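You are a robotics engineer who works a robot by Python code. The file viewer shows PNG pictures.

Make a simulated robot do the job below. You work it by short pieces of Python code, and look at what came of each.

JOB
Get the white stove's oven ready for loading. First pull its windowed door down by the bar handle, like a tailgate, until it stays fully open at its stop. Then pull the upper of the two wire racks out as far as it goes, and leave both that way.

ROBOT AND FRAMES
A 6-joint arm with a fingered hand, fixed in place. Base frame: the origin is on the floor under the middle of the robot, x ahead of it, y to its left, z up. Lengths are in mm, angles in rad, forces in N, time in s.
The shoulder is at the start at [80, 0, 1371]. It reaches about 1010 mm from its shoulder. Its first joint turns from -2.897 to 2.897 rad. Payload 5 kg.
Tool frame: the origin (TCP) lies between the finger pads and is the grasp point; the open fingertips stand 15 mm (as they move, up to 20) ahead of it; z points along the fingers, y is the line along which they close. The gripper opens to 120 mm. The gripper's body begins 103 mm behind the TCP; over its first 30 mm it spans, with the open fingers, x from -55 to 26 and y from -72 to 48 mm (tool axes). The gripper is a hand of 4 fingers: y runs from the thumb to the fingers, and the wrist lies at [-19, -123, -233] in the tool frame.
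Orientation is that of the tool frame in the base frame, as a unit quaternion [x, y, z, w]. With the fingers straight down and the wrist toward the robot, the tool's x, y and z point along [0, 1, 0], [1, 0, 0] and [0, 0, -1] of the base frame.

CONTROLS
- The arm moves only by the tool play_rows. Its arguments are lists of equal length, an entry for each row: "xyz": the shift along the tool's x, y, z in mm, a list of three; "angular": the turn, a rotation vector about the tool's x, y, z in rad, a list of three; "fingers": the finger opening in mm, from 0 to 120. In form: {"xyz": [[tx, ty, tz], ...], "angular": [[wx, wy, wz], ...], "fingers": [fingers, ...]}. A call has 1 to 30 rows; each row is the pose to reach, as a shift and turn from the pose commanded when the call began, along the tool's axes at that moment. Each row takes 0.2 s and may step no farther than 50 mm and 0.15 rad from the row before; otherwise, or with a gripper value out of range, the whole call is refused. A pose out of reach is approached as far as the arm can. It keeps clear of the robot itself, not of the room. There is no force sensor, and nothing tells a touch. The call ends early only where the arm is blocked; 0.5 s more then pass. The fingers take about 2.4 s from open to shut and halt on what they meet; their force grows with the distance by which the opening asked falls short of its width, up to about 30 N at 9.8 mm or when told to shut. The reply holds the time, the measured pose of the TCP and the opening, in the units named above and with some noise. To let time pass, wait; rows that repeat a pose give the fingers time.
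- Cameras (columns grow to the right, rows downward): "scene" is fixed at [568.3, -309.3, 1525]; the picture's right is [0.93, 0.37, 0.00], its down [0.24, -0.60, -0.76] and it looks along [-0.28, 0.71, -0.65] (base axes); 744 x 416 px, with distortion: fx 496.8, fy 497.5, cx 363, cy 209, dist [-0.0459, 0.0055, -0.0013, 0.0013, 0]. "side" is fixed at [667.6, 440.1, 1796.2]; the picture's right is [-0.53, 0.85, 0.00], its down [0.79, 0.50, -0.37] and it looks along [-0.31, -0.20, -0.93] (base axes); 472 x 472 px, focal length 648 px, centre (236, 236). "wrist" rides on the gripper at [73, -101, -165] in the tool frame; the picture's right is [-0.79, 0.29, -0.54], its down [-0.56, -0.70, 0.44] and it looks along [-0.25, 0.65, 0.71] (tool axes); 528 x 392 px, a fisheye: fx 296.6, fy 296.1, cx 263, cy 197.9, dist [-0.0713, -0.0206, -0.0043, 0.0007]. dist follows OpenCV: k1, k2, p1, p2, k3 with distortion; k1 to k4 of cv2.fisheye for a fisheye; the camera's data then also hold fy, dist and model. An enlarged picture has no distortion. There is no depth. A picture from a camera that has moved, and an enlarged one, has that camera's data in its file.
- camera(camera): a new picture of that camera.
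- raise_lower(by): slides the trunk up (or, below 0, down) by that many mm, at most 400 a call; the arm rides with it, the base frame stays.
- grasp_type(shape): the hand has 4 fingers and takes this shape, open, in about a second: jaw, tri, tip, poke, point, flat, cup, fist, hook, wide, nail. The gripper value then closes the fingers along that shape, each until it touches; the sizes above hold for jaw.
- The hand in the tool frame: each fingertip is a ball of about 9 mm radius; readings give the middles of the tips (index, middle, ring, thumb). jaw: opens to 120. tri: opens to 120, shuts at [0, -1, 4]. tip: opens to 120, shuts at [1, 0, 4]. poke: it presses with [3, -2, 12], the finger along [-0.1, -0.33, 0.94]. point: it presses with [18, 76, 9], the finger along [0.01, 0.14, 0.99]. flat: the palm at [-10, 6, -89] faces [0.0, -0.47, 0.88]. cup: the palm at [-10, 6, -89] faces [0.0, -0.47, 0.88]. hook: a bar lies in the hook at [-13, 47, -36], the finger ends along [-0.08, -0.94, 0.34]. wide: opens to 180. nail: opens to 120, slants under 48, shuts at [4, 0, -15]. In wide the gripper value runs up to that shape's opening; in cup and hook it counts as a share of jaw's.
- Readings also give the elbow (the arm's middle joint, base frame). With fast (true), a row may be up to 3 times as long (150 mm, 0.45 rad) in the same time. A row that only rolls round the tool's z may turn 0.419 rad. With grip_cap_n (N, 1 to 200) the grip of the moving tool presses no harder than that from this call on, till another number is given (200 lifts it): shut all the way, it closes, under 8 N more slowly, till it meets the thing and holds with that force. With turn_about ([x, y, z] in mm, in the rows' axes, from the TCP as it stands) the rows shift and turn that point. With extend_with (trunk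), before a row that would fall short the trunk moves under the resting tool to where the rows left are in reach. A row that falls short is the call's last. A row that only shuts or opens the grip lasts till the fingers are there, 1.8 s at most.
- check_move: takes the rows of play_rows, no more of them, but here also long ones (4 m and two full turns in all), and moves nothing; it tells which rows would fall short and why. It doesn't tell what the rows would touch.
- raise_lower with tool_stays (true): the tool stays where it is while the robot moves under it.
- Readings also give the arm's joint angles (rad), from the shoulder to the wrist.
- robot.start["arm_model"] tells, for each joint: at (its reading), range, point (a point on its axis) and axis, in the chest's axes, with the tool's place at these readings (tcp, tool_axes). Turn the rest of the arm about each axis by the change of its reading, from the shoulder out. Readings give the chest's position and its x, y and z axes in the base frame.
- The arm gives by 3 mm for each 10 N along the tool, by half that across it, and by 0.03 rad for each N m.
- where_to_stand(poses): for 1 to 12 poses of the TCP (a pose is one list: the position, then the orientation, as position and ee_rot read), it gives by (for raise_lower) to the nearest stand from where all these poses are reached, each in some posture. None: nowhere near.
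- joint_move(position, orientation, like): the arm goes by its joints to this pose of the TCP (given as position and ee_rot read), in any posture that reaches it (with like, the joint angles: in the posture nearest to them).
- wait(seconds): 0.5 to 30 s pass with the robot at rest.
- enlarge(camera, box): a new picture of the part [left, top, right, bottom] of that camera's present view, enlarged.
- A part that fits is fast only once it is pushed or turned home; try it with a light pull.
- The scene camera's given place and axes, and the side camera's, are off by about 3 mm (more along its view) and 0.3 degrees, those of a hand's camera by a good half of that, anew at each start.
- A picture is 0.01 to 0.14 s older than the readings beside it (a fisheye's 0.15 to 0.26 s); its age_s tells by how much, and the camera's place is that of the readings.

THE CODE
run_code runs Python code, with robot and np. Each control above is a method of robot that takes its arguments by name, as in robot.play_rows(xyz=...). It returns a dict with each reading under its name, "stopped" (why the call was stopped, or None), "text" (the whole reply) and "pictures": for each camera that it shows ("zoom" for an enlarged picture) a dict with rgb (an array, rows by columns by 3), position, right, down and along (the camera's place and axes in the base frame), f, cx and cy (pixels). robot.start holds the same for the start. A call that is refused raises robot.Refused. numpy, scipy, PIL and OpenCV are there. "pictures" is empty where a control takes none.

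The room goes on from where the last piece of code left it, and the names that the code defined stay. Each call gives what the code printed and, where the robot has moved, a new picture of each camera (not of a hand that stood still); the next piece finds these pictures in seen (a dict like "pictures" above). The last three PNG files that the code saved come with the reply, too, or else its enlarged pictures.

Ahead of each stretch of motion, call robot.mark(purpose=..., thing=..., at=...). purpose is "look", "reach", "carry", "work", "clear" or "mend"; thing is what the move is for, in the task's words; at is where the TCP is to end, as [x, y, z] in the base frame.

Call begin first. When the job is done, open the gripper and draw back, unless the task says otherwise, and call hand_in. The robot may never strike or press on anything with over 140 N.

Request:
begin()

```text
The code runs in /workdir/runs/start0.
time_s: 0.0
position: [197.7, 688.0, 1056.9]
ee_rot: [0.707, 0.708, 0.0, 0.0]
finger_gap: 119.7
shape: jaw
fingertips: [[8.4, 68.1, 4.3], [-14.1, 68.3, 5.9], [-36.6, 68.9, 0.4], [-0.5, -68.7, 2.2]]
joint angles: [-1.58, 0.934, 0.0, 1.131, -0.71, -1.963, 1.265]
elbow: [76.9, 350.2, 1157.7]
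trunk travel left (down, up): [-650.0, 190.0]
chest position: [0.4, -0.1, 1373.1]
chest axes: [[1.0, -0.0004, 0.0], [0.0004, 1.0, -0.0003], [0.0, 0.0003, 1.0]]
at 0 s; pictures: scene, wrist, side
```

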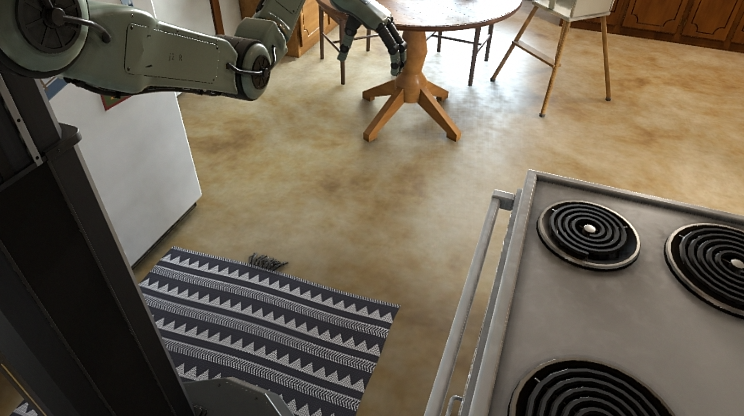

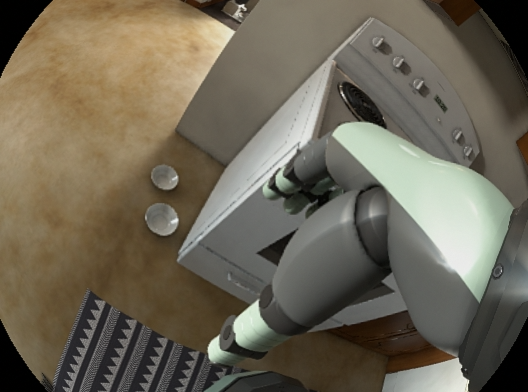

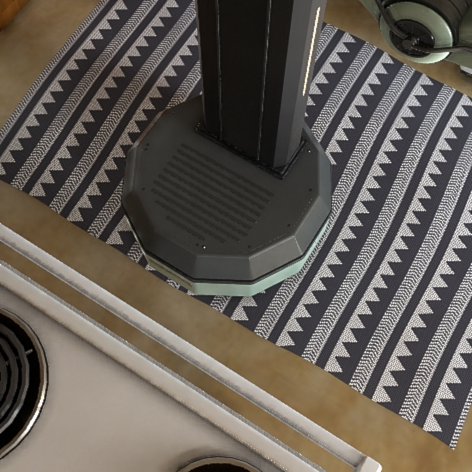

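```python
import json
for k,v in robot.start.items():
    if k!='pictures': print(k, v)
for k,v in robot.start['pictures'].items():
    print(k, {a:(b if a!='rgb' else b.shape) for a,b in v.items()})
print([m for m in dir(robot) if not m.startswith('_')])
from PIL import Image
for k,v in robot.start['pictures'].items():
    im=Image.fromarray(v['rgb']); im=im.resize((im.width*2,im.height*2),Image.LANCZOS); im.save(f'{k}0.png')
```

```text
stopped None
text time_s: 0.0
position: [197.7, 688.0, 1056.9]
ee_rot: [0.707, 0.708, 0.0, 0.0]
finger_gap: 119.7
shape: jaw
fingertips: [[8.4, 68.1, 4.3], [-14.1, 68.3, 5.9], [-36.6, 68.9, 0.4], [-0.5, -68.7, 2.2]]
joint angles: [-1.58, 0.934, 0.0, 1.131, -0.71, -1.963, 1.265]
elbow: [76.9, 350.2, 1157.7]
trunk travel left (down, up): [-650.0, 190.0]
chest position: [0.4, -0.1, 1373.1]
chest axes: [[1.0, -0.0004, 0.0], [0.0004, 1.0, -0.0003], [0.0, 0.0003, 1.0]]
time_s 0.0
position [197.7, 688.0, 1056.9]
ee_rot [0.707, 0.708, 0.0, 0.0]
finger_gap 119.7
shape jaw
fingertips [[8.4, 68.1, 4.3], [-14.1, 68.3, 5.9], [-36.6, 68.9, 0.4], [-0.5, -68.7, 2.2]]
joint angles [-1.58, 0.934, 0.0, 1.131, -0.71, -1.963, 1.265]
elbow [76.9, 350.2, 1157.7]
trunk travel left (down, up) [-650.0, 190.0]
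chest position [0.4, -0.1, 1373.1]
chest axes [[1.0, -0.0004, 0.0], [0.0004, 1.0, -0.0003], [0.0, 0.0003, 1.0]]
arm_model {'at': [-1.57987, 0.93323, 0.0, 1.1308, -0.70948, -1.96402, 1.26467], 'range': [[-2.86234, 2.86234], [-1.15192, 2.16421], [0.0, 0.0], [0.03491, 2.56563], [-2.86234, 2.86234], [-2.00713, 2.00713], [-3.00197, 3.00197]], 'point': [[80.0, -0.4, 101.1], [80.0, -0.3, -3.9], [79.1, 97.8, -76.6], [76.8, 349.9, -215.1], [75.8, 464.0, -197.6], [74.0, 667.5, -88.2], [116.1, 667.5, -144.1]], 'axis': [[0.0, 0.0003, -1.0], [1.0, 0.009, 0.0], [0.0, 0.0, 0.0], [1.0, 0.009, 0.0], [-0.0079, 0.8806, 0.4737], [0.7614, -0.3018, 0.5737], [0.6018, 0.0, -0.7986]], 'slides': [False, False, False, False, False, False, False], 'tcp': [196.9, 687.0, -321.1], 'tool_axes': [[0.0003, 1.0, 0.0003], [1.0, -0.0003, 0.0], [0.0, 0.0003, -1.0]]}
scene {'position': array([ 568.3, -309.3, 1525. ]), 'right': array([0.9293, 0.3693, 0.    ]), 'down': array([ 0.24 , -0.604, -0.76 ]), 'along': array([-0.2807,  0.7063, -0.6499]), 'f': 496.8, 'cx': 363.0, 'cy': 209.0, 'fy': 497.5, 'dist': array([-0.0459,  0.0055, -0.0013,  0.0013,  0.    ]), 'model': 'radial', 'age_s': 0.085, 'rgb': (416, 744, 3)}
wrist {'position': array([  97.5,  759.6, 1222.2]), 'right': array([ 0.2882, -0.7901,  0.541 ]), 'down': array([-0.7016, -0.5587, -0.4422]), 'along': array([ 0.6517, -0.2522, -0.7154]), 'f': 296.6, 'cx': 263.0, 'cy': 197.9, 'fy': 296.1, 'dist': array([-0.0713, -0.0206, -0.0043,  0.0007]), 'model': 'fisheye', 'age_s': 0.191, 'rgb': (392, 528, 3)}
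side {'position': array([ 667.6,  440.1, 1796.2]), 'right': array([-0.5337,  0.8457,  0.    ]), 'down': array([ 0.7861,  0.4961, -0.3687]), 'along': array([-0.3118, -0.1968, -0.9295]), 'f': 648.4, 'cx': 236.0, 'cy': 236.0, 'age_s': 0.078, 'rgb': (472, 472, 3)}
['Refused', 'start']
at 0 s; pictures: scene0.png, wrist0.png, side0.png
```

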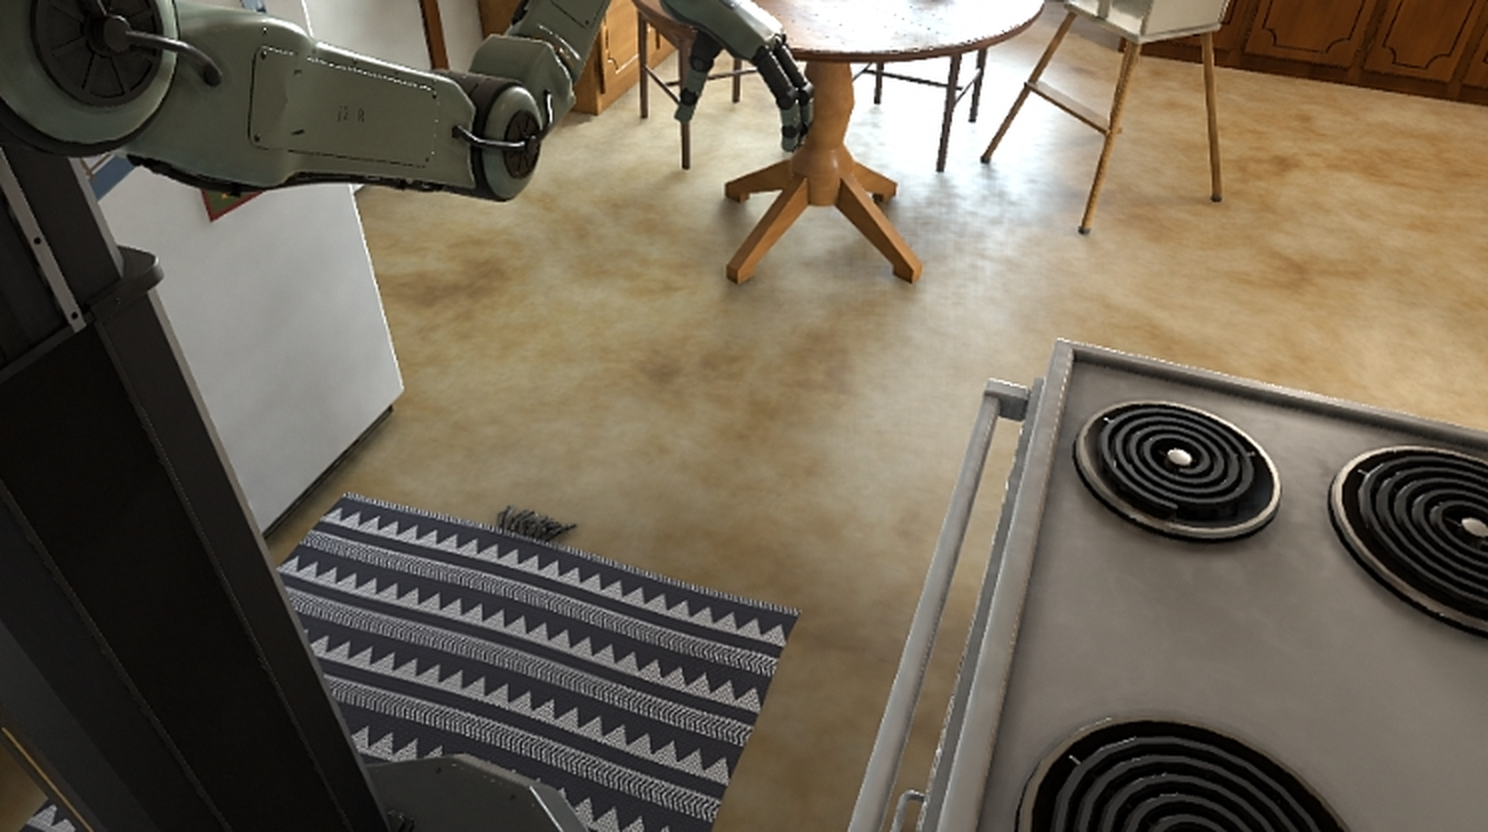

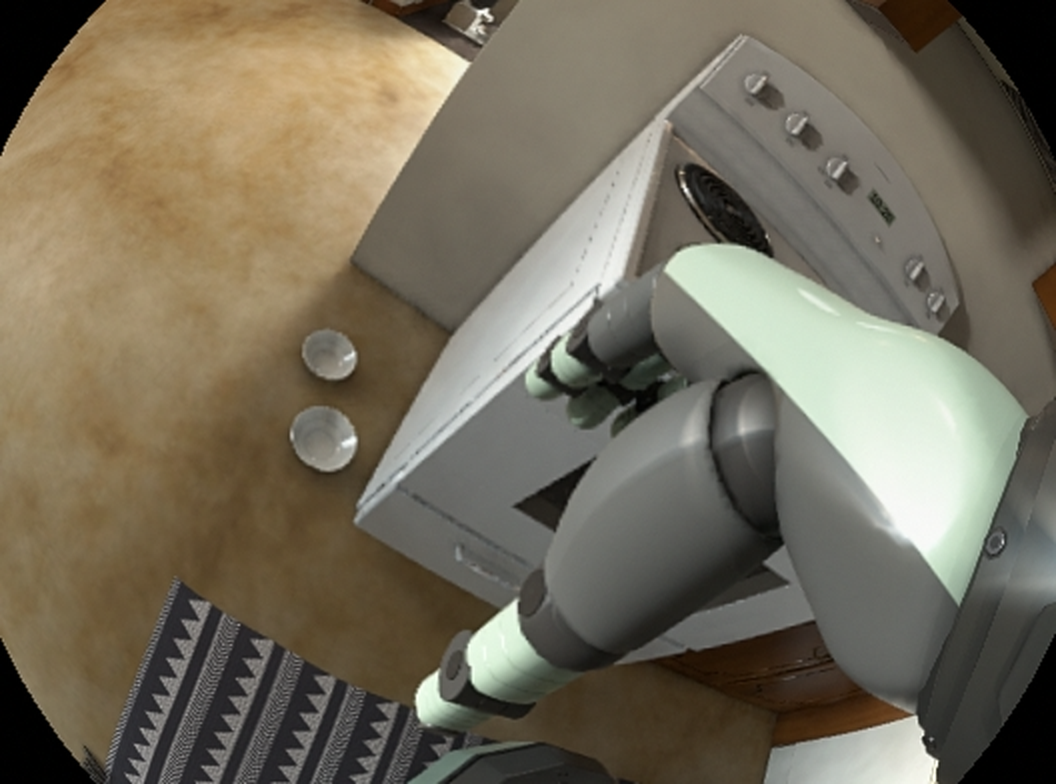

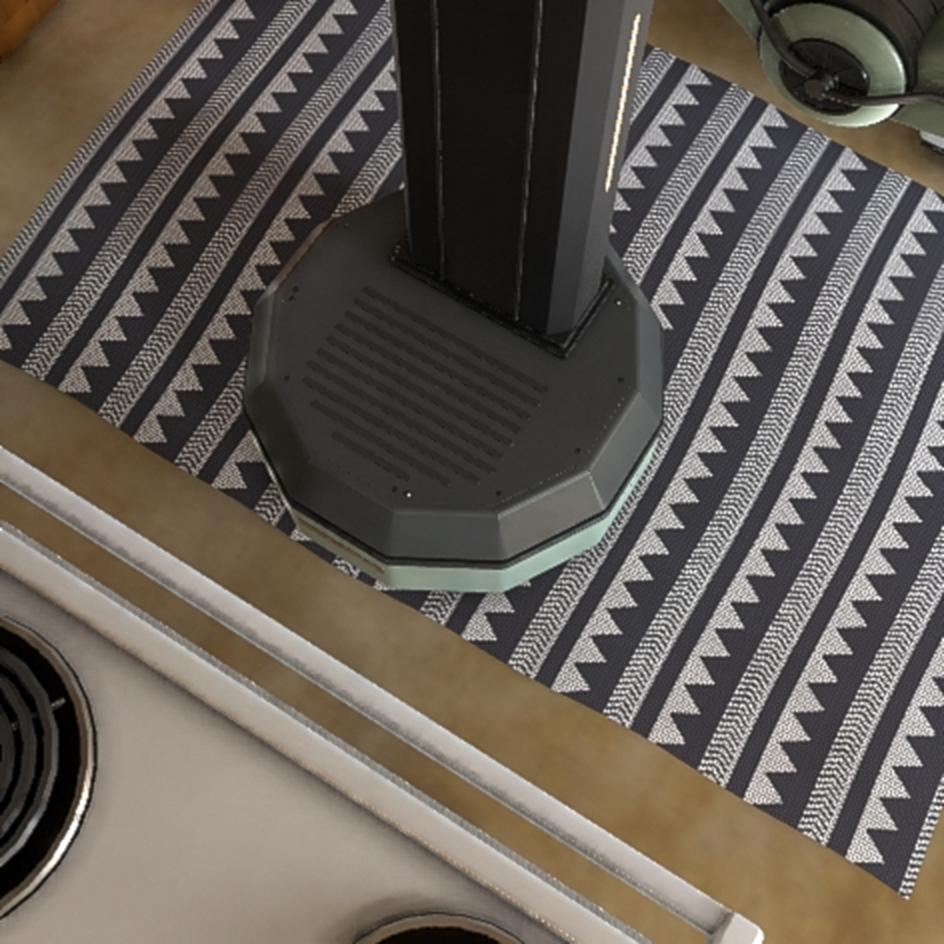

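```python
import cv2
from scipy.spatial.transform import Rotation as Rot
def ray(cam,u,v):
    fx=cam['f']; fy=cam.get('fy',fx)
    K=np.array([[fx,0,cam['cx']],[0,fy,cam['cy']],[0,0,1.]])
    p=np.array([[[u,v]]],float)
    m=cam.get('model')
    if m=='fisheye':
        q=cv2.fisheye.undistortPoints(p,K,np.array(cam['dist'],float))[0,0]
    elif m is not None and 'dist' in cam:
        q=cv2.undistortPoints(p,K,np.array(cam['dist'],float))[0,0]
    else:
        q=np.array([(u-cam['cx'])/fx,(v-cam['cy'])/fy])
    d=q[0]*np.array(cam['right'])+q[1]*np.array(cam['down'])+np.array(cam['along'])
    return np.array(cam['position'],float), d/np.linalg.norm(d)
def proj(cam,P):
    P=np.atleast_2d(np.array(P,float))-np.array(cam['position'])
    c=np.stack([P@np.array(cam['right']),P@np.array(cam['down']),P@np.array(cam['along'])],1)
    fx=cam['f']; fy=cam.get('fy',fx)
    K=np.array([[fx,0,cam['cx']],[0,fy,cam['cy']],[0,0,1.]])
    m=cam.get('model')
    if m=='fisheye':
        r=np.hypot(c[:,0],c[:,1]); th=np.arctan2(r,c[:,2]); k=cam['dist']
        td=th*(1+k[0]*th**2+k[1]*th**4+k[2]*th**6+k[3]*th**8)
        return np.stack([fx*td*c[:,0]/r+cam['cx'],fy*td*c[:,1]/r+cam['cy']],1)
    d=np.array(cam['dist'],float) if (m is not None and 'dist' in cam) else np.zeros(5)
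    return cv2.projectPoints(c.reshape(-1,1,3),np.zeros(3),np.zeros(3),K,d)[0].reshape(-1,2)
def tri(*rs):
    A=np.zeros((3,3));b=np.zeros(3)
    for o,d in rs:
        M=np.eye(3)-np.outer(d,d);A+=M;b+=M@o
    P=np.linalg.solve(A,b)
    return P,[np.linalg.norm(np.cross(P-o,d)) for o,d in rs]
def onplane(r,ax,val):
    o,d=r; t=(val-o[ax])/d[ax]; return o+t*d
def zoom(camn,box,name):
    r=robot.enlarge(camera=camn,box=box); z=r['pictures']['zoom']
    Image.fromarray(z['rgb']).save(name+'.png'); print(name,z['rgb'].shape,z['f'],z['cx'],z['cy'])
    return z
np.set_printoptions(precision=1,suppress=True)
S0=robot.start['pictures']
z1=zoom('scene',[460,150,580,240],'z1')
z2=zoom('side',[320,400,392,472],'z2')
z3=zoom('wrist',[150,110,350,330],'z3')
```

```text
z1 (417, 744, 3) 2286.0 -354.5 272.5
z2 (472, 472, 3) 4250.7 -550.7 -1075.1
z3 (528, 528, 3) 618.0 299.0 203.3
at 0 s; pictures: z1.png, z2.png, z3.png
```

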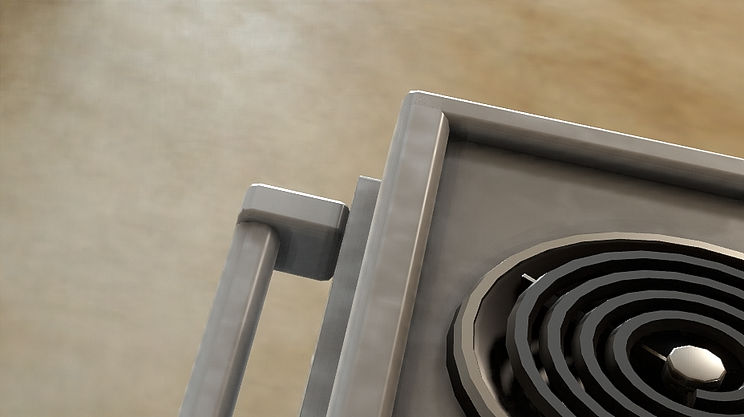

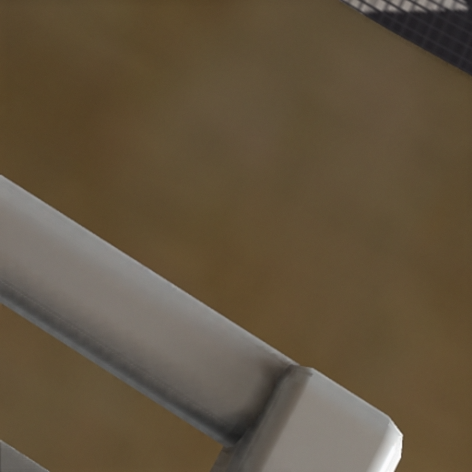

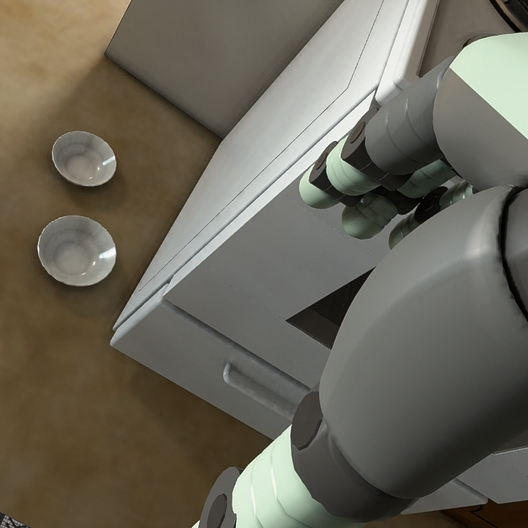

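```python
print(z3.keys(), z3['right'],z3['down'],z3['along'])
print('bracket corner',tri(ray(z1,254,184),ray(z2,394,420)))
print('bracket corner2',tri(ray(z1,243,208),ray(z2,307,368)))
print('bar center at bracket',tri(ray(z1,255,233),ray(z2,262,405)))
print('floor corner', onplane(ray(z3,111,343),2,0),onplane(ray(z3,111,343),2,30))
z4=zoom('scene',[400,300,540,416],'z4')
z5=zoom('side',[0,200,160,360],'z5')
z6=zoom('wrist',[230,220,430,392],'z6')
```

```text
dict_keys(['position', 'right', 'down', 'along', 'f', 'cx', 'cy', 'age_s', 'rgb']) [ 0.3 -0.8  0.5] [-0.7 -0.6 -0.4] [ 0.7 -0.3 -0.7]
bracket corner (array([526.2, 588.2, 851.6]), [np.float64(4.136946045399707), np.float64(4.136946045399748)])
bracket corner2 (array([525.7, 568. , 851.5]), [np.float64(5.1733900091700225), np.float64(5.173390009169964)])
bar center at bracket (array([534.7, 564.9, 841. ]), [np.float64(6.292558600167536), np.float64(6.292558600167737)])
floor corner [603.2 587.3   0. ] [590.7 591.5  30. ]
z4 (417, 744, 3) 1744.5 -7.9 -320.1
z5 (472, 472, 3) 1912.8 696.2 106.2
z6 (528, 528, 3) 511.3 70.7 -21.7
at 0 s; pictures: z4.png, z5.png, z6.png
```

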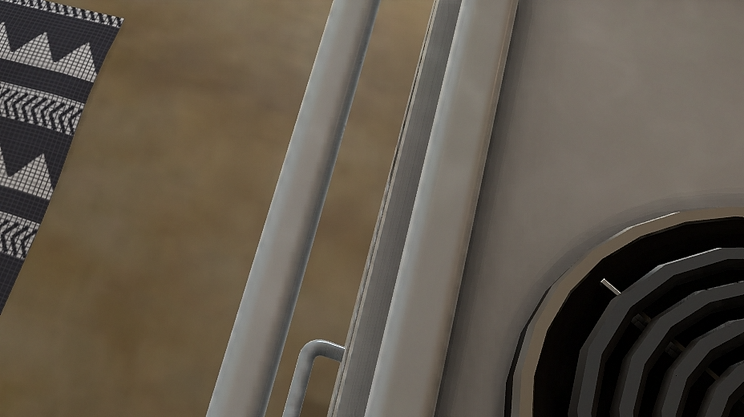

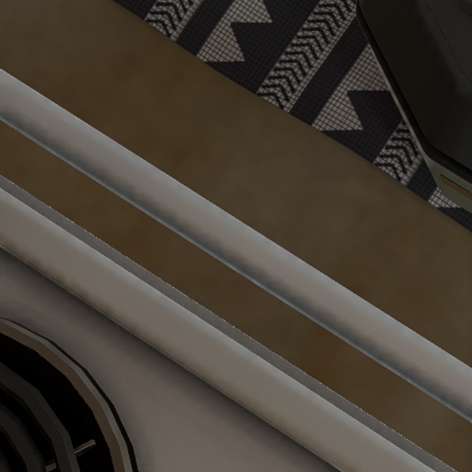

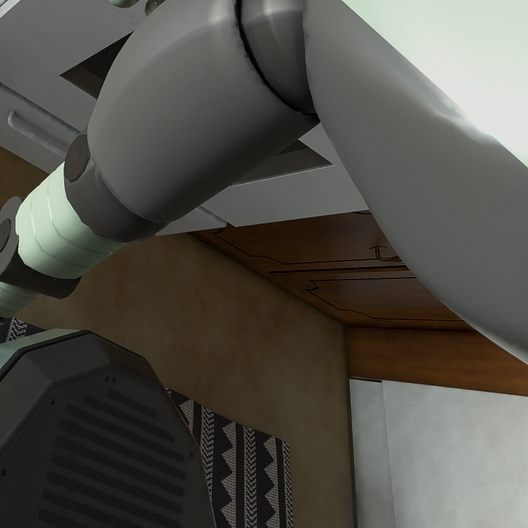

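```python
sd=S0['side'];sc=S0['scene'];wr=S0['wrist']
print(proj(sd,[[0,0,0],[0,0,100],[0,0,200],[0,0,300]]))
for nm,(u,v) in dict(colFL=(565/2,357/2),colFR=(390/2,260/2),colBL=(612/2,282/2),baseF1=(388/2,588/2),baseF2=(502/2,590/2),baseT1=(395/2,510/2),baseT2=(497/2,514/2),baseL=(662/2,400/2),baseR=(245/2,400/2)).items():
    print(nm,[onplane(ray(sd,u,v),2,z) for z in (0,100,200,300)])
print('rug corner',onplane(ray(sd,905/2,897/2),2,0),onplane(ray(sc,800/2,611/2),2,0),onplane(ray(wr,178/2,579/2),2,0))
print('rug corner tri',tri(ray(sd,905/2,897/2),ray(sc,800/2,611/2),ray(wr,178/2,579/2)))
for x in (570,580,590,600):
    print(x,'door BL',onplane(ray(z3,164,297),0,x),'win BL',onplane(ray(z3,286,320),0,x),'drawer BL',onplane(ray(z3,111,343),0,x),'door TL',onplane(ray(z3,378,98),0,x),
      'door BR',onplane(ray(z6,236,226),0,x),'win BR',onplane(ray(z6,333,163),0,x))
```

```text
[[230.8 209.3]
 [230.5 195.2]
 [230.2 179.6]
 [229.9 162.3]]
colFL [array([-173.2,   79.3,    0. ]), array([-126.4,   99.4,  100. ]), array([-79.6, 119.5, 200. ]), array([-32.8, 139.6, 300. ])]
colFR [array([-172.5, -244.7,    0. ]), array([-125.8, -206.5,  100. ]), array([ -79. , -168.4,  200. ]), array([ -32.2, -130.3,  300. ])]
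colBL [array([-326.6,   74.5,   -0. ]), array([-271.3,   94.9,  100. ]), array([-215.9,  115.2,  200. ]), array([-160.6,  135.6,  300. ])]
baseF1 [array([281.5,  53.4,   0. ]), array([303. ,  74.9, 100. ]), array([324.5,  96.5, 200. ]), array([345.9, 118. , 300. ])]
baseF2 [array([196.4, 193.7,   0. ]), array([222.7, 207.4, 100. ]), array([248.9, 221.2, 200. ]), array([275.1, 234.9, 300. ])]
baseT1 [array([176.5,  -4. ,   0. ]), array([203.9,  20.7, 100. ]), array([231.2,  45.5, 200. ]), array([258.5,  70.2, 300. ])]
baseT2 [array([101.7, 126.4,   0. ]), array([133.2, 143.8, 100. ]), array([164.7, 161.3, 200. ]), array([196.2, 178.8, 300. ])]
baseL [array([-189.3,  241.6,    0. ]), array([-141.5,  252.7,  100. ]), array([-93.8, 263.7, 200. ]), array([-46.1, 274.8, 300. ])]
baseR [array([ 149.9, -295.7,    0. ]), array([ 178.7, -254.7,  100. ]), array([ 207.5, -213.8,  200. ]), array([ 236.3, -172.8,  300. ])]
rug corner [270.2 864.5   0. ] [253.4 869.1   0. ] [260.7 864.2   0. ]
rug corner tri (array([261.7, 864.7,   2.4]), [np.float64(8.8374747422934), np.float64(7.701910842201166), np.float64(1.434257413355762)])
570 door BL [570.  598.6 340. ] win BL [570.  445.5 476.1] drawer BL [570.  598.6  80.2] door TL [570.  608.7 888.4] door BR [ 570.  -148.5  341.7] win BR [570.   16.1 705.1]
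580 door BL [580.  595.2 321.3] win BL [580.  438.9 460.3] drawer BL [580.  595.2  56. ] door TL [580.  605.5 881.3] door BR [ 580.  -167.7  323. ] win BR [580.    0.3 694.2]
590 door BL [590.  591.8 302.7] win BL [590.  432.2 444.5] drawer BL [590.  591.8  31.8] door TL [590.  602.4 874.3] door BR [ 590.  -186.9  304.4] win BR [590.  -15.4 683.3]
600 door BL [600.  588.4 284. ] win BL [600.  425.6 428.7] drawer BL [600.  588.4   7.6] door TL [600.  599.2 867.2] door BR [ 600.  -206.1  285.7] win BR [600.  -31.1 672.3]
at 0 s; pictures: none, as the robot has not moved
```

```python
z7=zoom('scene',[300,0,450,90],'z7')
z8=zoom('scene',[150,330,310,416],'z8')
z9=zoom('side',[100,70,350,320],'z9')
R0=Rot.from_quat(robot.start['ee_rot']).as_matrix(); p0=np.array(robot.start['position'])
tips=p0+np.array(robot.start['fingertips'])@R0.T
print(proj(z7,tips))
print('fridge',onplane(ray(sc,197,205),2,0),onplane(ray(sc,133,268),2,0))
```

```text
z7 (417, 744, 3) 2271.0 317.4 961.1
z8 (417, 744, 3) 2254.0 985.6 -545.4
z9 (472, 472, 3) 1224.2 256.8 313.4
[[503.5 299.6]
 [489.1 321.6]
 [475.9 330.1]
 [236.9 259.5]]
fridge [-841.3 1080.8    0. ] [-846.   637.9    0. ]
at 0 s; pictures: z7.png, z8.png, z9.png
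```

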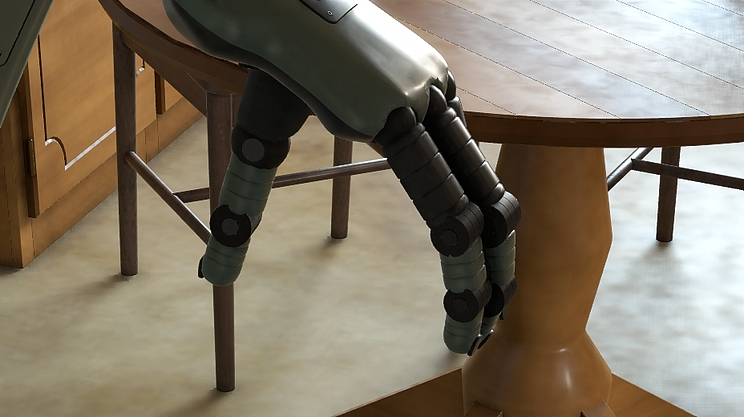

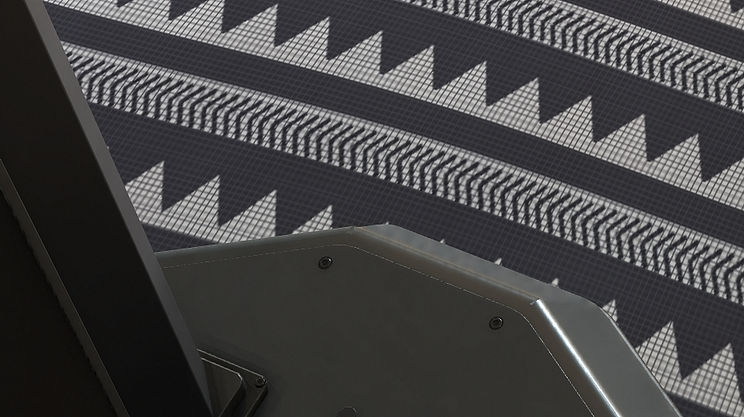

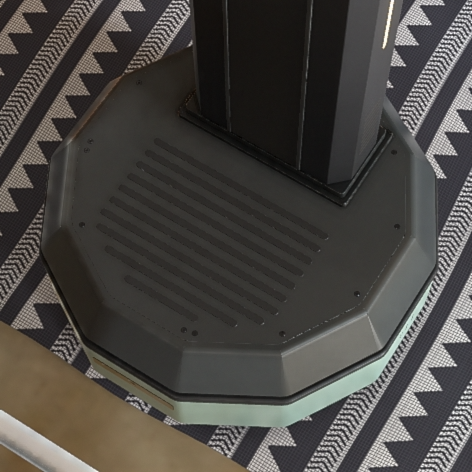

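```python
za=zoom('scene',[380,285,420,325],'za')
zb=zoom('side',[425,415,472,462],'zb')
zc=zoom('wrist',[60,265,120,325],'zc')
print(tri(ray(z8,325,262),ray(z9,394,151)),tri(ray(z8,496,323),ray(z9,398,227)))
print(proj(z3,tips))
```

```text
za (417, 744, 3) 5148.4 -12.8 -788.0
zb (472, 472, 3) 6511.6 -1898.0 -1797.6
zc (528, 528, 3) 1184.4 1178.2 -258.5
(array([-52.5, 172.4, 383.7]), [np.float64(38.12383835830025), np.float64(38.12383835830021)]) (array([  9. , 215.7, 297.8]), [np.float64(47.798705240747715), np.float64(47.798705240747665)])
[[315.5 183.7]
 [356.4 216.2]
 [406.5 239.5]
 [203.5 563. ]]
at 0 s; pictures: za.png, zb.png, zc.png
```

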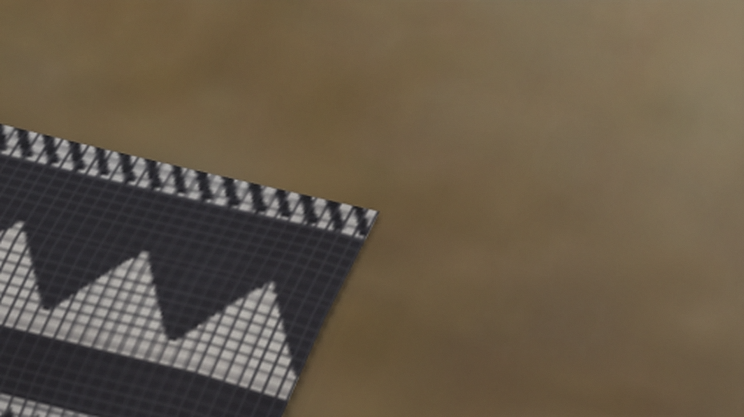

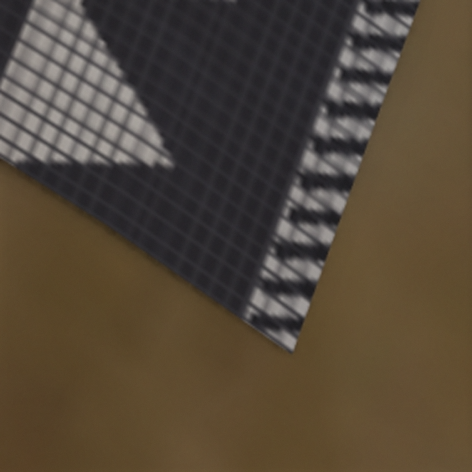

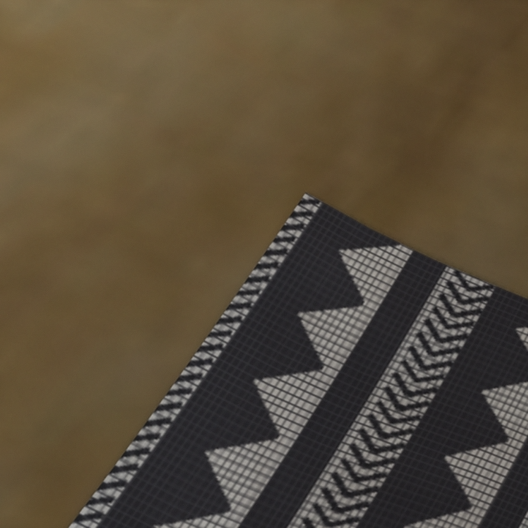

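```python
for a in [(325,262),(496,323),(260,382)]:
    for b in [(394,151),(398,227),(358,293),(283,333)]:
        P,e=tri(ray(z8,*a),ray(z9,*b))
        if e[0]<15: print(a,b,P,round(e[0],1))
# floor ortho views
def ortho(cam,xr,yr,z,res=1.0):
    xs=np.arange(xr[1],xr[0],-res); ys=np.arange(yr[1],yr[0],-res)
    X,Y=np.meshgrid(xs,ys,indexing='ij')
    P=np.stack([X.ravel(),Y.ravel(),np.full(X.size,z)],1)
    uv=proj(cam,P).astype(np.float32).reshape(X.shape+(2,))
    return cv2.remap(cam['rgb'],uv[...,0],uv[...,1],cv2.INTER_LINEAR)
ims=[ortho(c,(-600,400),(-500,1000),2,2.0) for c in (sc,sd,wr)]
Image.fromarray(np.vstack(ims)).save('o.png')
```

```text
(325, 262) (398, 227) [-64.8 211.9 264.4] 4.8
(496, 323) (358, 293) [ 51.5 215.7 265.5] 4.0
(260, 382) (398, 227) [-136.4  189.   108.8] 2.8
at 0 s; pictures: o.png
```

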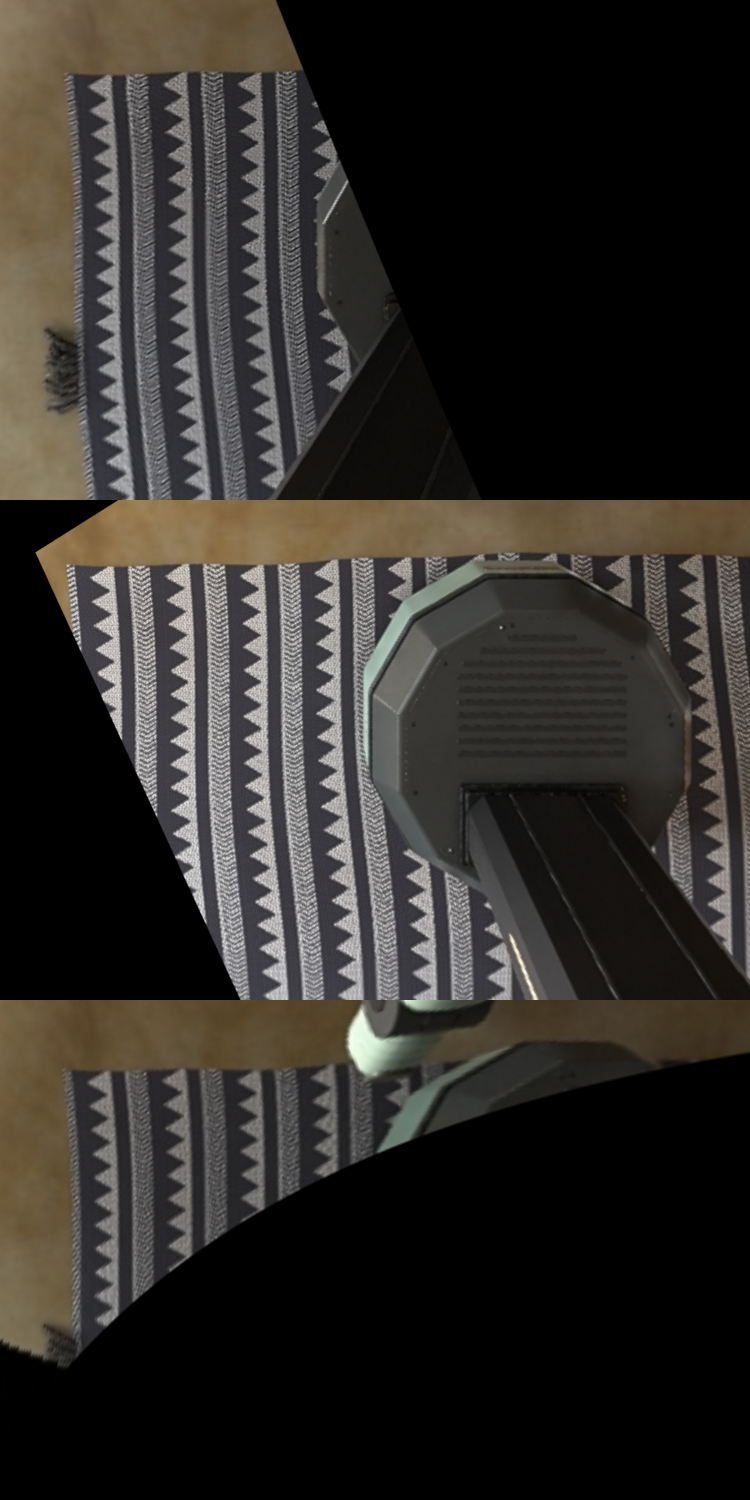

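```python
from scipy.optimize import least_squares
def fix(cam,c):
    Rm=Rot.from_rotvec(c[:3]).as_matrix(); d=dict(cam)
    for k in('right','down','along'): d[k]=Rm@np.array(cam[k])
    d['position']=np.array(cam['position'])+c[3:6]; return d
pts={'rug':[(0,za,378,211),(1,zb,294,351),(2,zc,305,193)],
 'br1':[(0,z1,254,184),(1,z2,394,420)],'br2':[(0,z1,243,208),(1,z2,307,368)],
 's1':[(0,z8,325,262),(1,z9,398,227)],'s2':[(0,z8,496,323),(1,z9,358,293)],
 'ring':[(0,z7,461,337)],'thumb':[(0,z7,221,268)],'idx':[(2,z3,318,190)]}
names=list(pts); X0={'rug':[262,865,2],'br1':[526,588,851],'br2':[526,568,851],'s1':[-58,215,265],'s2':[58,215,265],'ring':tips[2],'thumb':tips[3],'idx':tips[0]}
def res(x):
    C=x[:18].reshape(3,6); P=dict(zip(names,x[18:].reshape(-1,3))); r=[]
    for i,s in enumerate((1,1,0.6)): r+=list(C[i,:3]/(0.004*s))+list(C[i,3:]/(2.5*s))
    for n in names:
        for ci,cam,u,v in pts[n]:
            o,d=ray(fix(cam,C[ci]),u,v); r+=list(np.cross(P[n]-o,d)/1.0)
    for n in('ring','thumb','idx'): r+=list((P[n]-X0[n])/1.5)
    r+=[(P['rug'][2]-2)/2,(P['s1'][0]+P['s2'][0])/2,(P['s1'][1]-P['s2'][1]),(P['s1'][2]-P['s2'][2]),(P['br1'][2]-P['br2'][2])/2]
    return np.array(r)
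x0=np.r_[np.zeros(18),np.array([X0[n] for n in names],float).ravel()]
so=least_squares(res,x0,x_scale=np.r_[np.tile([.004]*3+[2]*3,3),np.ones(3*len(names))])
C=so.x[:18].reshape(3,6); print(so.cost); print(C*[1000,1000,1000,1,1,1])
for n,p in zip(names,so.x[18:].reshape(-1,3)): print(n,p)
Fs=lambda c:fix(c,C[0]); Fd=lambda c:fix(c,C[1]); Fw=lambda c:fix(c,C[2])
print('bar end',tri(ray(Fs(z1),255,233),ray(Fd(z2),262,405)))
zb_=838
print('side bar edges',[onplane(ray(Fd(c),u,v),2,zb_) for c,u,v in[(z2,0,175),(z2,0,302),(z5,0,68),(z5,0,122),(z5,471,367),(z5,471,422)]])
print('scene bar edges',[onplane(ray(Fs(c),u,v),2,zb_) for c,u,v in[(z1,178,416),(z1,232,416),(z4,332,0),(z4,380,0),(z4,206,416),(z4,265,416)]])
for z in(840,860,880): print(z,'door top front edge',[onplane(ray(c,u,v),2,z) for c,u,v in[(Fs(z1),359,176),(Fs(z1),299,416),(Fs(z4),440,0),(Fs(z4),334,416),(Fd(z5),0,176),(Fd(z5),440,471)]])
for z in(900,914): print(z,'cooktop front edge',[onplane(ray(c,u,v),2,z) for c,u,v in[(Fs(z1),408,93),(Fs(z1),326,416),(Fs(z4),462,0),(Fs(z4),367,416),(Fd(z5),0,188)]])
for x in (575,585,595):
    print(x,'door BL',onplane(ray(Fw(z3),164,297),0,x),'door TL',onplane(ray(Fw(z3),378,98),0,x),'door BR',onplane(ray(Fw(z6),236,226),0,x))
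```

```text
10.27829573305518
[[ 1.  -2.2 -4.5  1.3  1.5  1.8]
 [ 2.6  1.9  3.4 -0.3 -0.3  1.3]
 [ 1.1 -2.7  0.2  1.   0.9  0.1]]
rug [265.5 873.6   3.1]
br1 [528.6 589.  856.2]
br2 [528.1 568.9 856.1]
s1 [-58.4 215.4 274.6]
s2 [ 56.9 217.3 274.8]
ring [ 267.1  651.3 1055.9]
thumb [ 129.1  686.9 1053.5]
idx [ 265.6  695.8 1052.7]
bar end (array([537.1, 565.9, 845.3]), [np.float64(1.729215861400131), np.float64(1.729215861400124)])
side bar edges [array([526.7, 496. , 838. ]), array([549.6, 509.1, 838. ]), array([528.8, -93. , 838. ]), array([553.1, -72.5, 838. ]), array([527.4, 217.9, 838. ]), array([550.7, 234.2, 838. ])]
scene bar edges [array([525.9, 438.6, 838. ]), array([547.7, 447.2, 838. ]), array([525.2, 275.8, 838. ]), array([547.6, 284.7, 838. ]), array([526.3,  45.7, 838. ]), array([548.6,  54.5, 838. ])]
840 door top front edge [array([574.5, 635.7, 840. ]), array([574.6, 455.6, 840. ]), array([575.5, 293.9, 840. ]), array([574.7,  63.7, 840. ]), array([577. , -51.5, 840. ]), array([579.6, 235.7, 840. ])]
860 door top front edge [array([574.4, 608.2, 860. ]), array([574.5, 433.4, 860. ]), array([575.4, 276.4, 860. ]), array([574.6,  52.9, 860. ]), array([578.9, -41.2, 860. ]), array([581.4, 240. , 860. ])]
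880 door top front edge [array([574.2, 580.7, 880. ]), array([574.3, 411.1, 880. ]), array([575.2, 258.9, 880. ]), array([574.4,  42.1, 880. ]), array([580.8, -31. , 880. ]), array([583.3, 244.2, 880. ])]
900 cooktop front edge [array([586.3, 625.3, 900. ]), array([584.1, 392.8, 900. ]), array([584.4, 245. , 900. ]), array([585.7,  35.7, 900. ]), array([587.5, -16.6, 900. ])]
914 cooktop front edge [array([585.9, 604.5, 914. ]), array([583.7, 377.2, 914. ]), array([584. , 232.7, 914. ]), array([585.3,  28. , 914. ]), array([588.8,  -9.5, 914. ])]
575 door BL [575.  600.1 338.3] door TL [575.  609.1 887.4] door BR [ 575.  -149.2  339.3]
585 door BL [585.  596.8 319.7] door TL [585.  606.  880.4] door BR [ 585.  -168.3  320.8]
595 door BL [595.  593.4 301.2] door TL [595.  602.8 873.4] door BR [ 595.  -187.4  302.2]
at 0 s; pictures: none, as the robot has not moved
```

```python
AM=robot.start['arm_model']; qa=np.array(AM['at']); QR=np.array(AM['range']); AP=np.array(AM['point']); AA=np.array(AM['axis'])
T0p=np.array(AM['tcp']); T0R=np.array(AM['tool_axes']).T
JI=[0,1,3,4,5,6]
def fk(q,H):
    R=np.eye(3); t=np.zeros(3); P={}
    for i in JI:
        P[i]=R@AP[i]+t+[0,0,H]
        Ri=Rot.from_rotvec(AA[i]/np.linalg.norm(AA[i])*(q[i]-qa[i])).as_matrix()
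        t=R@(AP[i]-Ri@AP[i])+t; R=R@Ri
    return R@T0p+t+[0,0,H], R@T0R, P
def ik(p,R,H,q0):
    def f(x):
        q=np.zeros(7); q[JI]=x; a,b,_=fk(q,H)
        return np.r_[(a-p)/200,Rot.from_matrix(b@R.T).as_rotvec()]
    s=least_squares(f,np.array(q0)[JI],method='lm'); q=np.zeros(7); q[JI]=s.x
    return q,np.linalg.norm(s.fun)
def Rflip(phi):
    a=np.radians(phi); z=np.array([np.cos(a),0,-np.sin(a)]); y=np.array([-np.sin(a),0,-np.cos(a)])
    return np.stack([np.cross(y,z),y,z],1)
np.set_printoptions(precision=2,suppress=True,linewidth=160)
print(fk(qa,1373.1)[0], fk(qa,1373.1)[2])
# finger geometry
for nm,yy,L in(('ring',652,[(398,125),(453,236),(464,303),(461,337)]),('thumb',687,[(256,150),(230,226),(221,268)])):
    print(nm,[R0.T@(onplane(ray(Fs(z7),u,v),1,yy)-p0) for u,v in L])
def barpos(th,hx=590,hz=340,b=(538,843)):
    t=np.radians(th); dx,dz=b[0]-hx,b[1]-hz
    return np.array([hx+dx*np.cos(t)-dz*np.sin(t),hz+dx*np.sin(t)+dz*np.cos(t)])
sols=[]
rng=np.random.default_rng(0)
for k in range(30):
    q0=np.array([-1,0.8,0,1.2,*rng.uniform(-3,3,3)])
    q,e=ik(np.array([538,440,843.]),Rflip(40),1150,q0)
    q[4:]=(q[4:]+np.pi)%(2*np.pi)-np.pi
    if e<1e-4 and not any(np.allclose(q,s,atol=.01) for s in sols): sols.append(q)
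for s in sols: print(s)
for s in sols:
    q=s
    print()
    for th in range(0,91,10):
        b=barpos(th); phi=40+th*32/90-th; H=1150 if th<=60 else 1150-(th-60)*11.5
        q,e=ik(np.array([b[0],440,b[1]]),Rflip(phi),H,q); P=fk(q,H)[2]
        print(th,round(phi),H,q,round(e,3),P[3].round(),P[5].round())
```

```text
[ 196.9  687.  1052. ] {0: array([  80. ,   -0.4, 1474.2]), 1: array([  80. ,   -0.3, 1369.2]), 3: array([  76.8,  349.9, 1158. ]), 4: array([  75.8,  464. , 1175.5]), 5: array([  74. ,  667.5, 1284.9]), 6: array([ 116.1,  667.5, 1229. ])}
ring [array([-36.05,  35.21, -93.6 ]), array([-36.09,  63.25, -46.6 ]), array([-36.1 ,  70.02, -15.38]), array([-36.1 ,  69.32,   1.62])]
thumb [array([ -0.93, -48.75, -58.04]), array([ -0.91, -63.27, -18.27]), array([ -0.9 , -68.7 ,   4.18])]
[-0.91  0.77  0.    1.57 -0.22 -2.18 -2.37]
[-0.91  0.77  0.    1.57  2.92  2.18  0.77]
[-0.91  1.98  0.   -1.15  2.87  0.71  1.11]

0 40 1150 [-0.91  0.77  0.    1.57 -0.22 -2.18 -2.37] 0.0 [271. 245. 880.] [ 439.  459. 1087.]
10 34 1150 [-1.08  0.6   0.    1.8  -0.37 -2.2  -2.31] 0.0 [204. 232. 833.] [ 325.  459. 1057.]
20 27 1150 [-1.28  0.45  0.    1.91 -0.52 -2.15 -2.2 ] 0.0 [141. 204. 797.] [ 218.  459. 1010.]
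30 21 1150 [-1.49  0.33  0.    1.89 -0.65 -2.06 -2.02] 0.0 [ 94. 166. 773.] [119. 459. 947.]
40 14 1150 [-1.68  0.25  0.    1.75 -0.74 -1.97 -1.78] 0.0 [ 65. 137. 761.] [ 31. 459. 868.]
50 8 1150 [-1.83  0.24  0.    1.49 -0.8  -1.87 -1.5 ] 0.0 [ 45. 129. 760.] [-43. 459. 777.]
60 1 1150 [-1.95  0.32  0.    1.07 -0.83 -1.75 -1.19] 0.0 [ 19. 155. 773.] [-102.  459.  675.]
70 -5 1035.0 [-2.02  0.37  0.    1.01 -0.91 -1.84 -1.16] 0.0 [ -1. 166. 666.] [-143.  459.  565.]
80 -12 920.0 [-2.06  0.41  0.    0.95 -1.   -1.91 -1.15] 0.0 [-14. 174. 558.] [-167.  459.  450.]
90 -18 805.0 [-2.07  0.42  0.    0.93 -1.1  -1.95 -1.17] 0.0 [-17. 176. 445.] [-172.  459.  333.]

0 40 1150 [-0.91  0.77  0.    1.57  2.92  2.18  0.77] 0.0 [271. 245. 880.] [ 439.  459. 1087.]
10 34 1150 [-1.08  0.6   0.    1.8   2.77  2.2   0.83] 0.0 [204. 232. 833.] [ 325.  459. 1057.]
20 27 1150 [-1.28  0.45  0.    1.91  2.62  2.15  0.94] 0.0 [141. 204. 797.] [ 218.  459. 1010.]
30 21 1150 [-1.49  0.33  0.    1.89  2.49  2.06  1.13] 0.0 [ 94. 166. 773.] [119. 459. 947.]
40 14 1150 [-1.68  0.25  0.    1.75  2.4   1.97  1.37] 0.0 [ 65. 137. 761.] [ 31. 459. 868.]
50 8 1150 [-1.83  0.24  0.    1.49  2.34  1.87  1.64] 0.0 [ 45. 129. 760.] [-43. 459. 777.]
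60 1 1150 [-1.95  0.32  0.    1.07  2.31  1.75  1.95] 0.0 [ 19. 155. 773.] [-102.  459.  675.]
70 -5 1035.0 [-2.02  0.37  0.    1.01  2.23  1.84  1.98] 0.0 [ -1. 166. 666.] [-143.  459.  565.]
80 -12 920.0 [-2.06  0.41  0.    0.95  2.14  1.91  1.99] 0.0 [-14. 174. 558.] [-167.  459.  450.]
90 -18 805.0 [-2.07  0.42  0.    0.93  2.04  1.95  1.97] 0.0 [-17. 176. 445.] [-172.  459.  333.]

0 40 1150 [-0.91  1.98  0.   -1.15  2.87  0.71  1.11] 0.0 [ 300.  282. 1344.] [ 439.  459. 1087.]
10 34 1150 [-1.08  2.01  0.   -1.38  2.54  0.55  1.58] 0.0 [ 246.  310. 1355.] [ 325.  459. 1057.]
20 27 1150 [-1.28  1.95  0.   -1.49  2.17  0.53  2.15] 0.0 [ 185.  349. 1332.] [ 218.  459. 1010.]
30 21 1150 [-1.49  1.81  0.   -1.48  1.99  0.62  2.55] 0.0 [ 113.  385. 1280.] [119. 459. 947.]
40 14 1150 [-1.68  1.62  0.   -1.34  1.99  0.75  2.72] 0.0 [  37.  402. 1205.] [ 31. 459. 868.]
50 8 1150 [-1.83  1.39  0.   -1.08  2.09  0.91  2.75] 0.0 [ -25.  393. 1112.] [-43. 459. 777.]
60 1 1150 [-1.95  1.1   0.   -0.65  2.2   1.12  2.68] 0.0 [-60. 354. 997.] [-102.  459.  675.]
70 -5 1035.0 [-2.02  1.1   0.   -0.59  2.22  1.28  2.67] 0.0 [-86. 342. 881.] [-143.  459.  565.]
80 -12 920.0 [-2.06  1.08  0.   -0.54  2.21  1.43  2.66] 0.0 [-99. 333. 760.] [-167.  459.  450.]
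90 -18 805.0 [-2.07  1.07  0.   -0.51  2.16  1.54  2.66] 0.0 [-101.  330.  641.] [-172.  459.  333.]
at 0 s; pictures: none, as the robot has not moved
```

```python
def Rg(phi,yaw=0):  # yaw about the pinch axis, tool z toward +Y
    return Rflip(phi)@Rot.from_rotvec([0,-np.radians(yaw),0]).as_matrix()
print(Rg(0,10))
def boxd(P,lo,hi):
    return np.linalg.norm(np.maximum(np.maximum(np.array(lo)-P,P-np.array(hi)),0),axis=-1)
def to_door(P,th,hx=590,hz=340):
    t=np.radians(-th); P=np.array(P,float); dx,dz=P[...,0]-hx,P[...,2]-hz
    return np.stack([hx+dx*np.cos(t)-dz*np.sin(t),P[...,1],hz+dx*np.sin(t)+dz*np.cos(t)],-1)
def armpts(P):
    s=np.linspace(0,1,12)[:,None]
    return np.vstack([P[1]+(P[3]-P[1])*s,P[3]+(P[5]-P[3])*s])
def clear(P,th,**k):
    A=armpts(P); D=to_door(A,th,**k)
    return min(boxd(D,[576,-150,335],[620,598,872]).min(),boxd(D,[526,-140,830],[576,590,857]).min(),boxd(A,[586,-160,0],[1250,605,914]).min())
q=sols[0]
for yaw in (0,10):
  for th in range(0,91,10):
    b=barpos(th); out=[]
    for a in (40,55,70):
        phi=a-th; ok=[]
        for H in range(725,1560,20):
            qq,e=ik(np.array([b[0],440,b[1]]),Rg(phi,yaw),H,[-0.9-th*.013,0.7,0,1.2,-0.3-th*.008,-1.9,-2.3+th*.013])
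            if e<1e-4 and abs(qq[5])<1.96 and qq[3]>0.35 and clear(fk(qq,H)[2],th)>100: ok.append(H)
        out.append((a,(min(ok),max(ok)) if ok else None))
    print(yaw,th,out)
```

```text
[[ 0.17  0.    0.98]
 [-0.98  0.    0.17]
 [ 0.   -1.    0.  ]]
0 0 [(40, (1265, 1545)), (55, (1325, 1505)), (70, (1325, 1425))]
0 10 [(40, (1245, 1545)), (55, (1305, 1545)), (70, (1365, 1545))]
0 20 [(40, (1205, 1545)), (55, (1285, 1545)), (70, (1325, 1545))]
0 30 [(40, (1165, 1505)), (55, (1225, 1545)), (70, (1265, 1545))]
0 40 [(40, (1105, 1385)), (55, (1165, 1445)), (70, (1205, 1505))]
0 50 [(40, (1065, 1265)), (55, (1105, 1345)), (70, (1145, 1405))]
0 60 [(40, (1025, 1125)), (55, (1045, 1205)), (70, (1065, 1265))]
0 70 [(40, (985, 985)), (55, (985, 1065)), (70, (985, 1125))]
0 80 [(40, None), (55, (905, 925)), (70, (905, 985))]
0 90 [(40, None), (55, None), (70, (805, 845))]
10 0 [(40, (1245, 1545)), (55, (1305, 1545)), (70, (1325, 1465))]
10 10 [(40, (1225, 1545)), (55, (1285, 1545)), (70, (1345, 1545))]
10 20 [(40, (1165, 1545)), (55, (1245, 1545)), (70, (1305, 1545))]
10 30 [(40, (1105, 1525)), (55, (1185, 1545)), (70, (1245, 1545))]
10 40 [(40, (1045, 1425)), (55, (1125, 1485)), (70, (1165, 1525))]
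10 50 [(40, (985, 1305)), (55, (1045, 1365)), (70, (1085, 1425))]
10 60 [(40, (985, 1165)), (55, (1045, 1225)), (70, (1065, 1305))]
10 70 [(40, (945, 1025)), (55, (985, 1085)), (70, (1005, 1165))]
10 80 [(40, (865, 885)), (55, (905, 945)), (70, (925, 1025))]
10 90 [(40, None), (55, (805, 825)), (70, (825, 885))]
at 0 s; pictures: none, as the robot has not moved
```

```python
def scan(y,yaw,ths,As,cl=100):
  for th in ths:
    b=barpos(th); out=[]
    for a in As:
        phi=a-th; ok=[]; qq=[-0.9-th*.013,0.7,0,1.2,-0.3-th*.008,-1.9,-2.3+th*.013]
        for H in range(725,1560,15):
            q2,e=ik(np.array([b[0],y,b[1]]),Rg(phi,yaw),H,qq)
            if e<1e-4 and abs(q2[5])<1.96 and q2[3]>0.3 and clear(fk(q2,H)[2],th)>cl: ok.append(H)
            if e>1e-3 and ok: break
        out.append((a,(min(ok),max(ok)) if ok else None))
    print(y,yaw,th,out)
scan(490,12,[0,10,20],[25,40])
scan(490,12,[50,58,66,74,82,90],[50,65,80])
```

```text
490 12 0 [(25, (1130, 1550)), (40, (1205, 1550))]
490 12 10 [(25, (1100, 1550)), (40, (1190, 1550))]
490 12 20 [(25, (1025, 1520)), (40, (1145, 1550))]
490 12 50 [(50, (980, 1325)), (65, (1040, 1385)), (80, (1085, 1430))]
490 12 58 [(50, (920, 1205)), (65, (980, 1280)), (80, (1055, 1340))]
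490 12 66 [(50, (950, 1100)), (65, (980, 1175)), (80, (1025, 1235))]
490 12 74 [(50, (905, 980)), (65, (935, 1055)), (80, (965, 1130))]
490 12 82 [(50, (845, 875)), (65, (875, 935)), (80, (905, 1010))]
490 12 90 [(50, (755, 770)), (65, (800, 830)), (80, (815, 905))]
at 0 s; pictures: none, as the robot has not moved
```

```python
zd=zoom('wrist',[170,215,230,275],'zd')
ze=zoom('wrist',[270,110,330,170],'ze')
```

```text
zd (528, 528, 3) 1969.7 706.2 -68.7
ze (528, 528, 3) 1969.7 4.6 667.2
at 0 s; pictures: zd.png, ze.png
```

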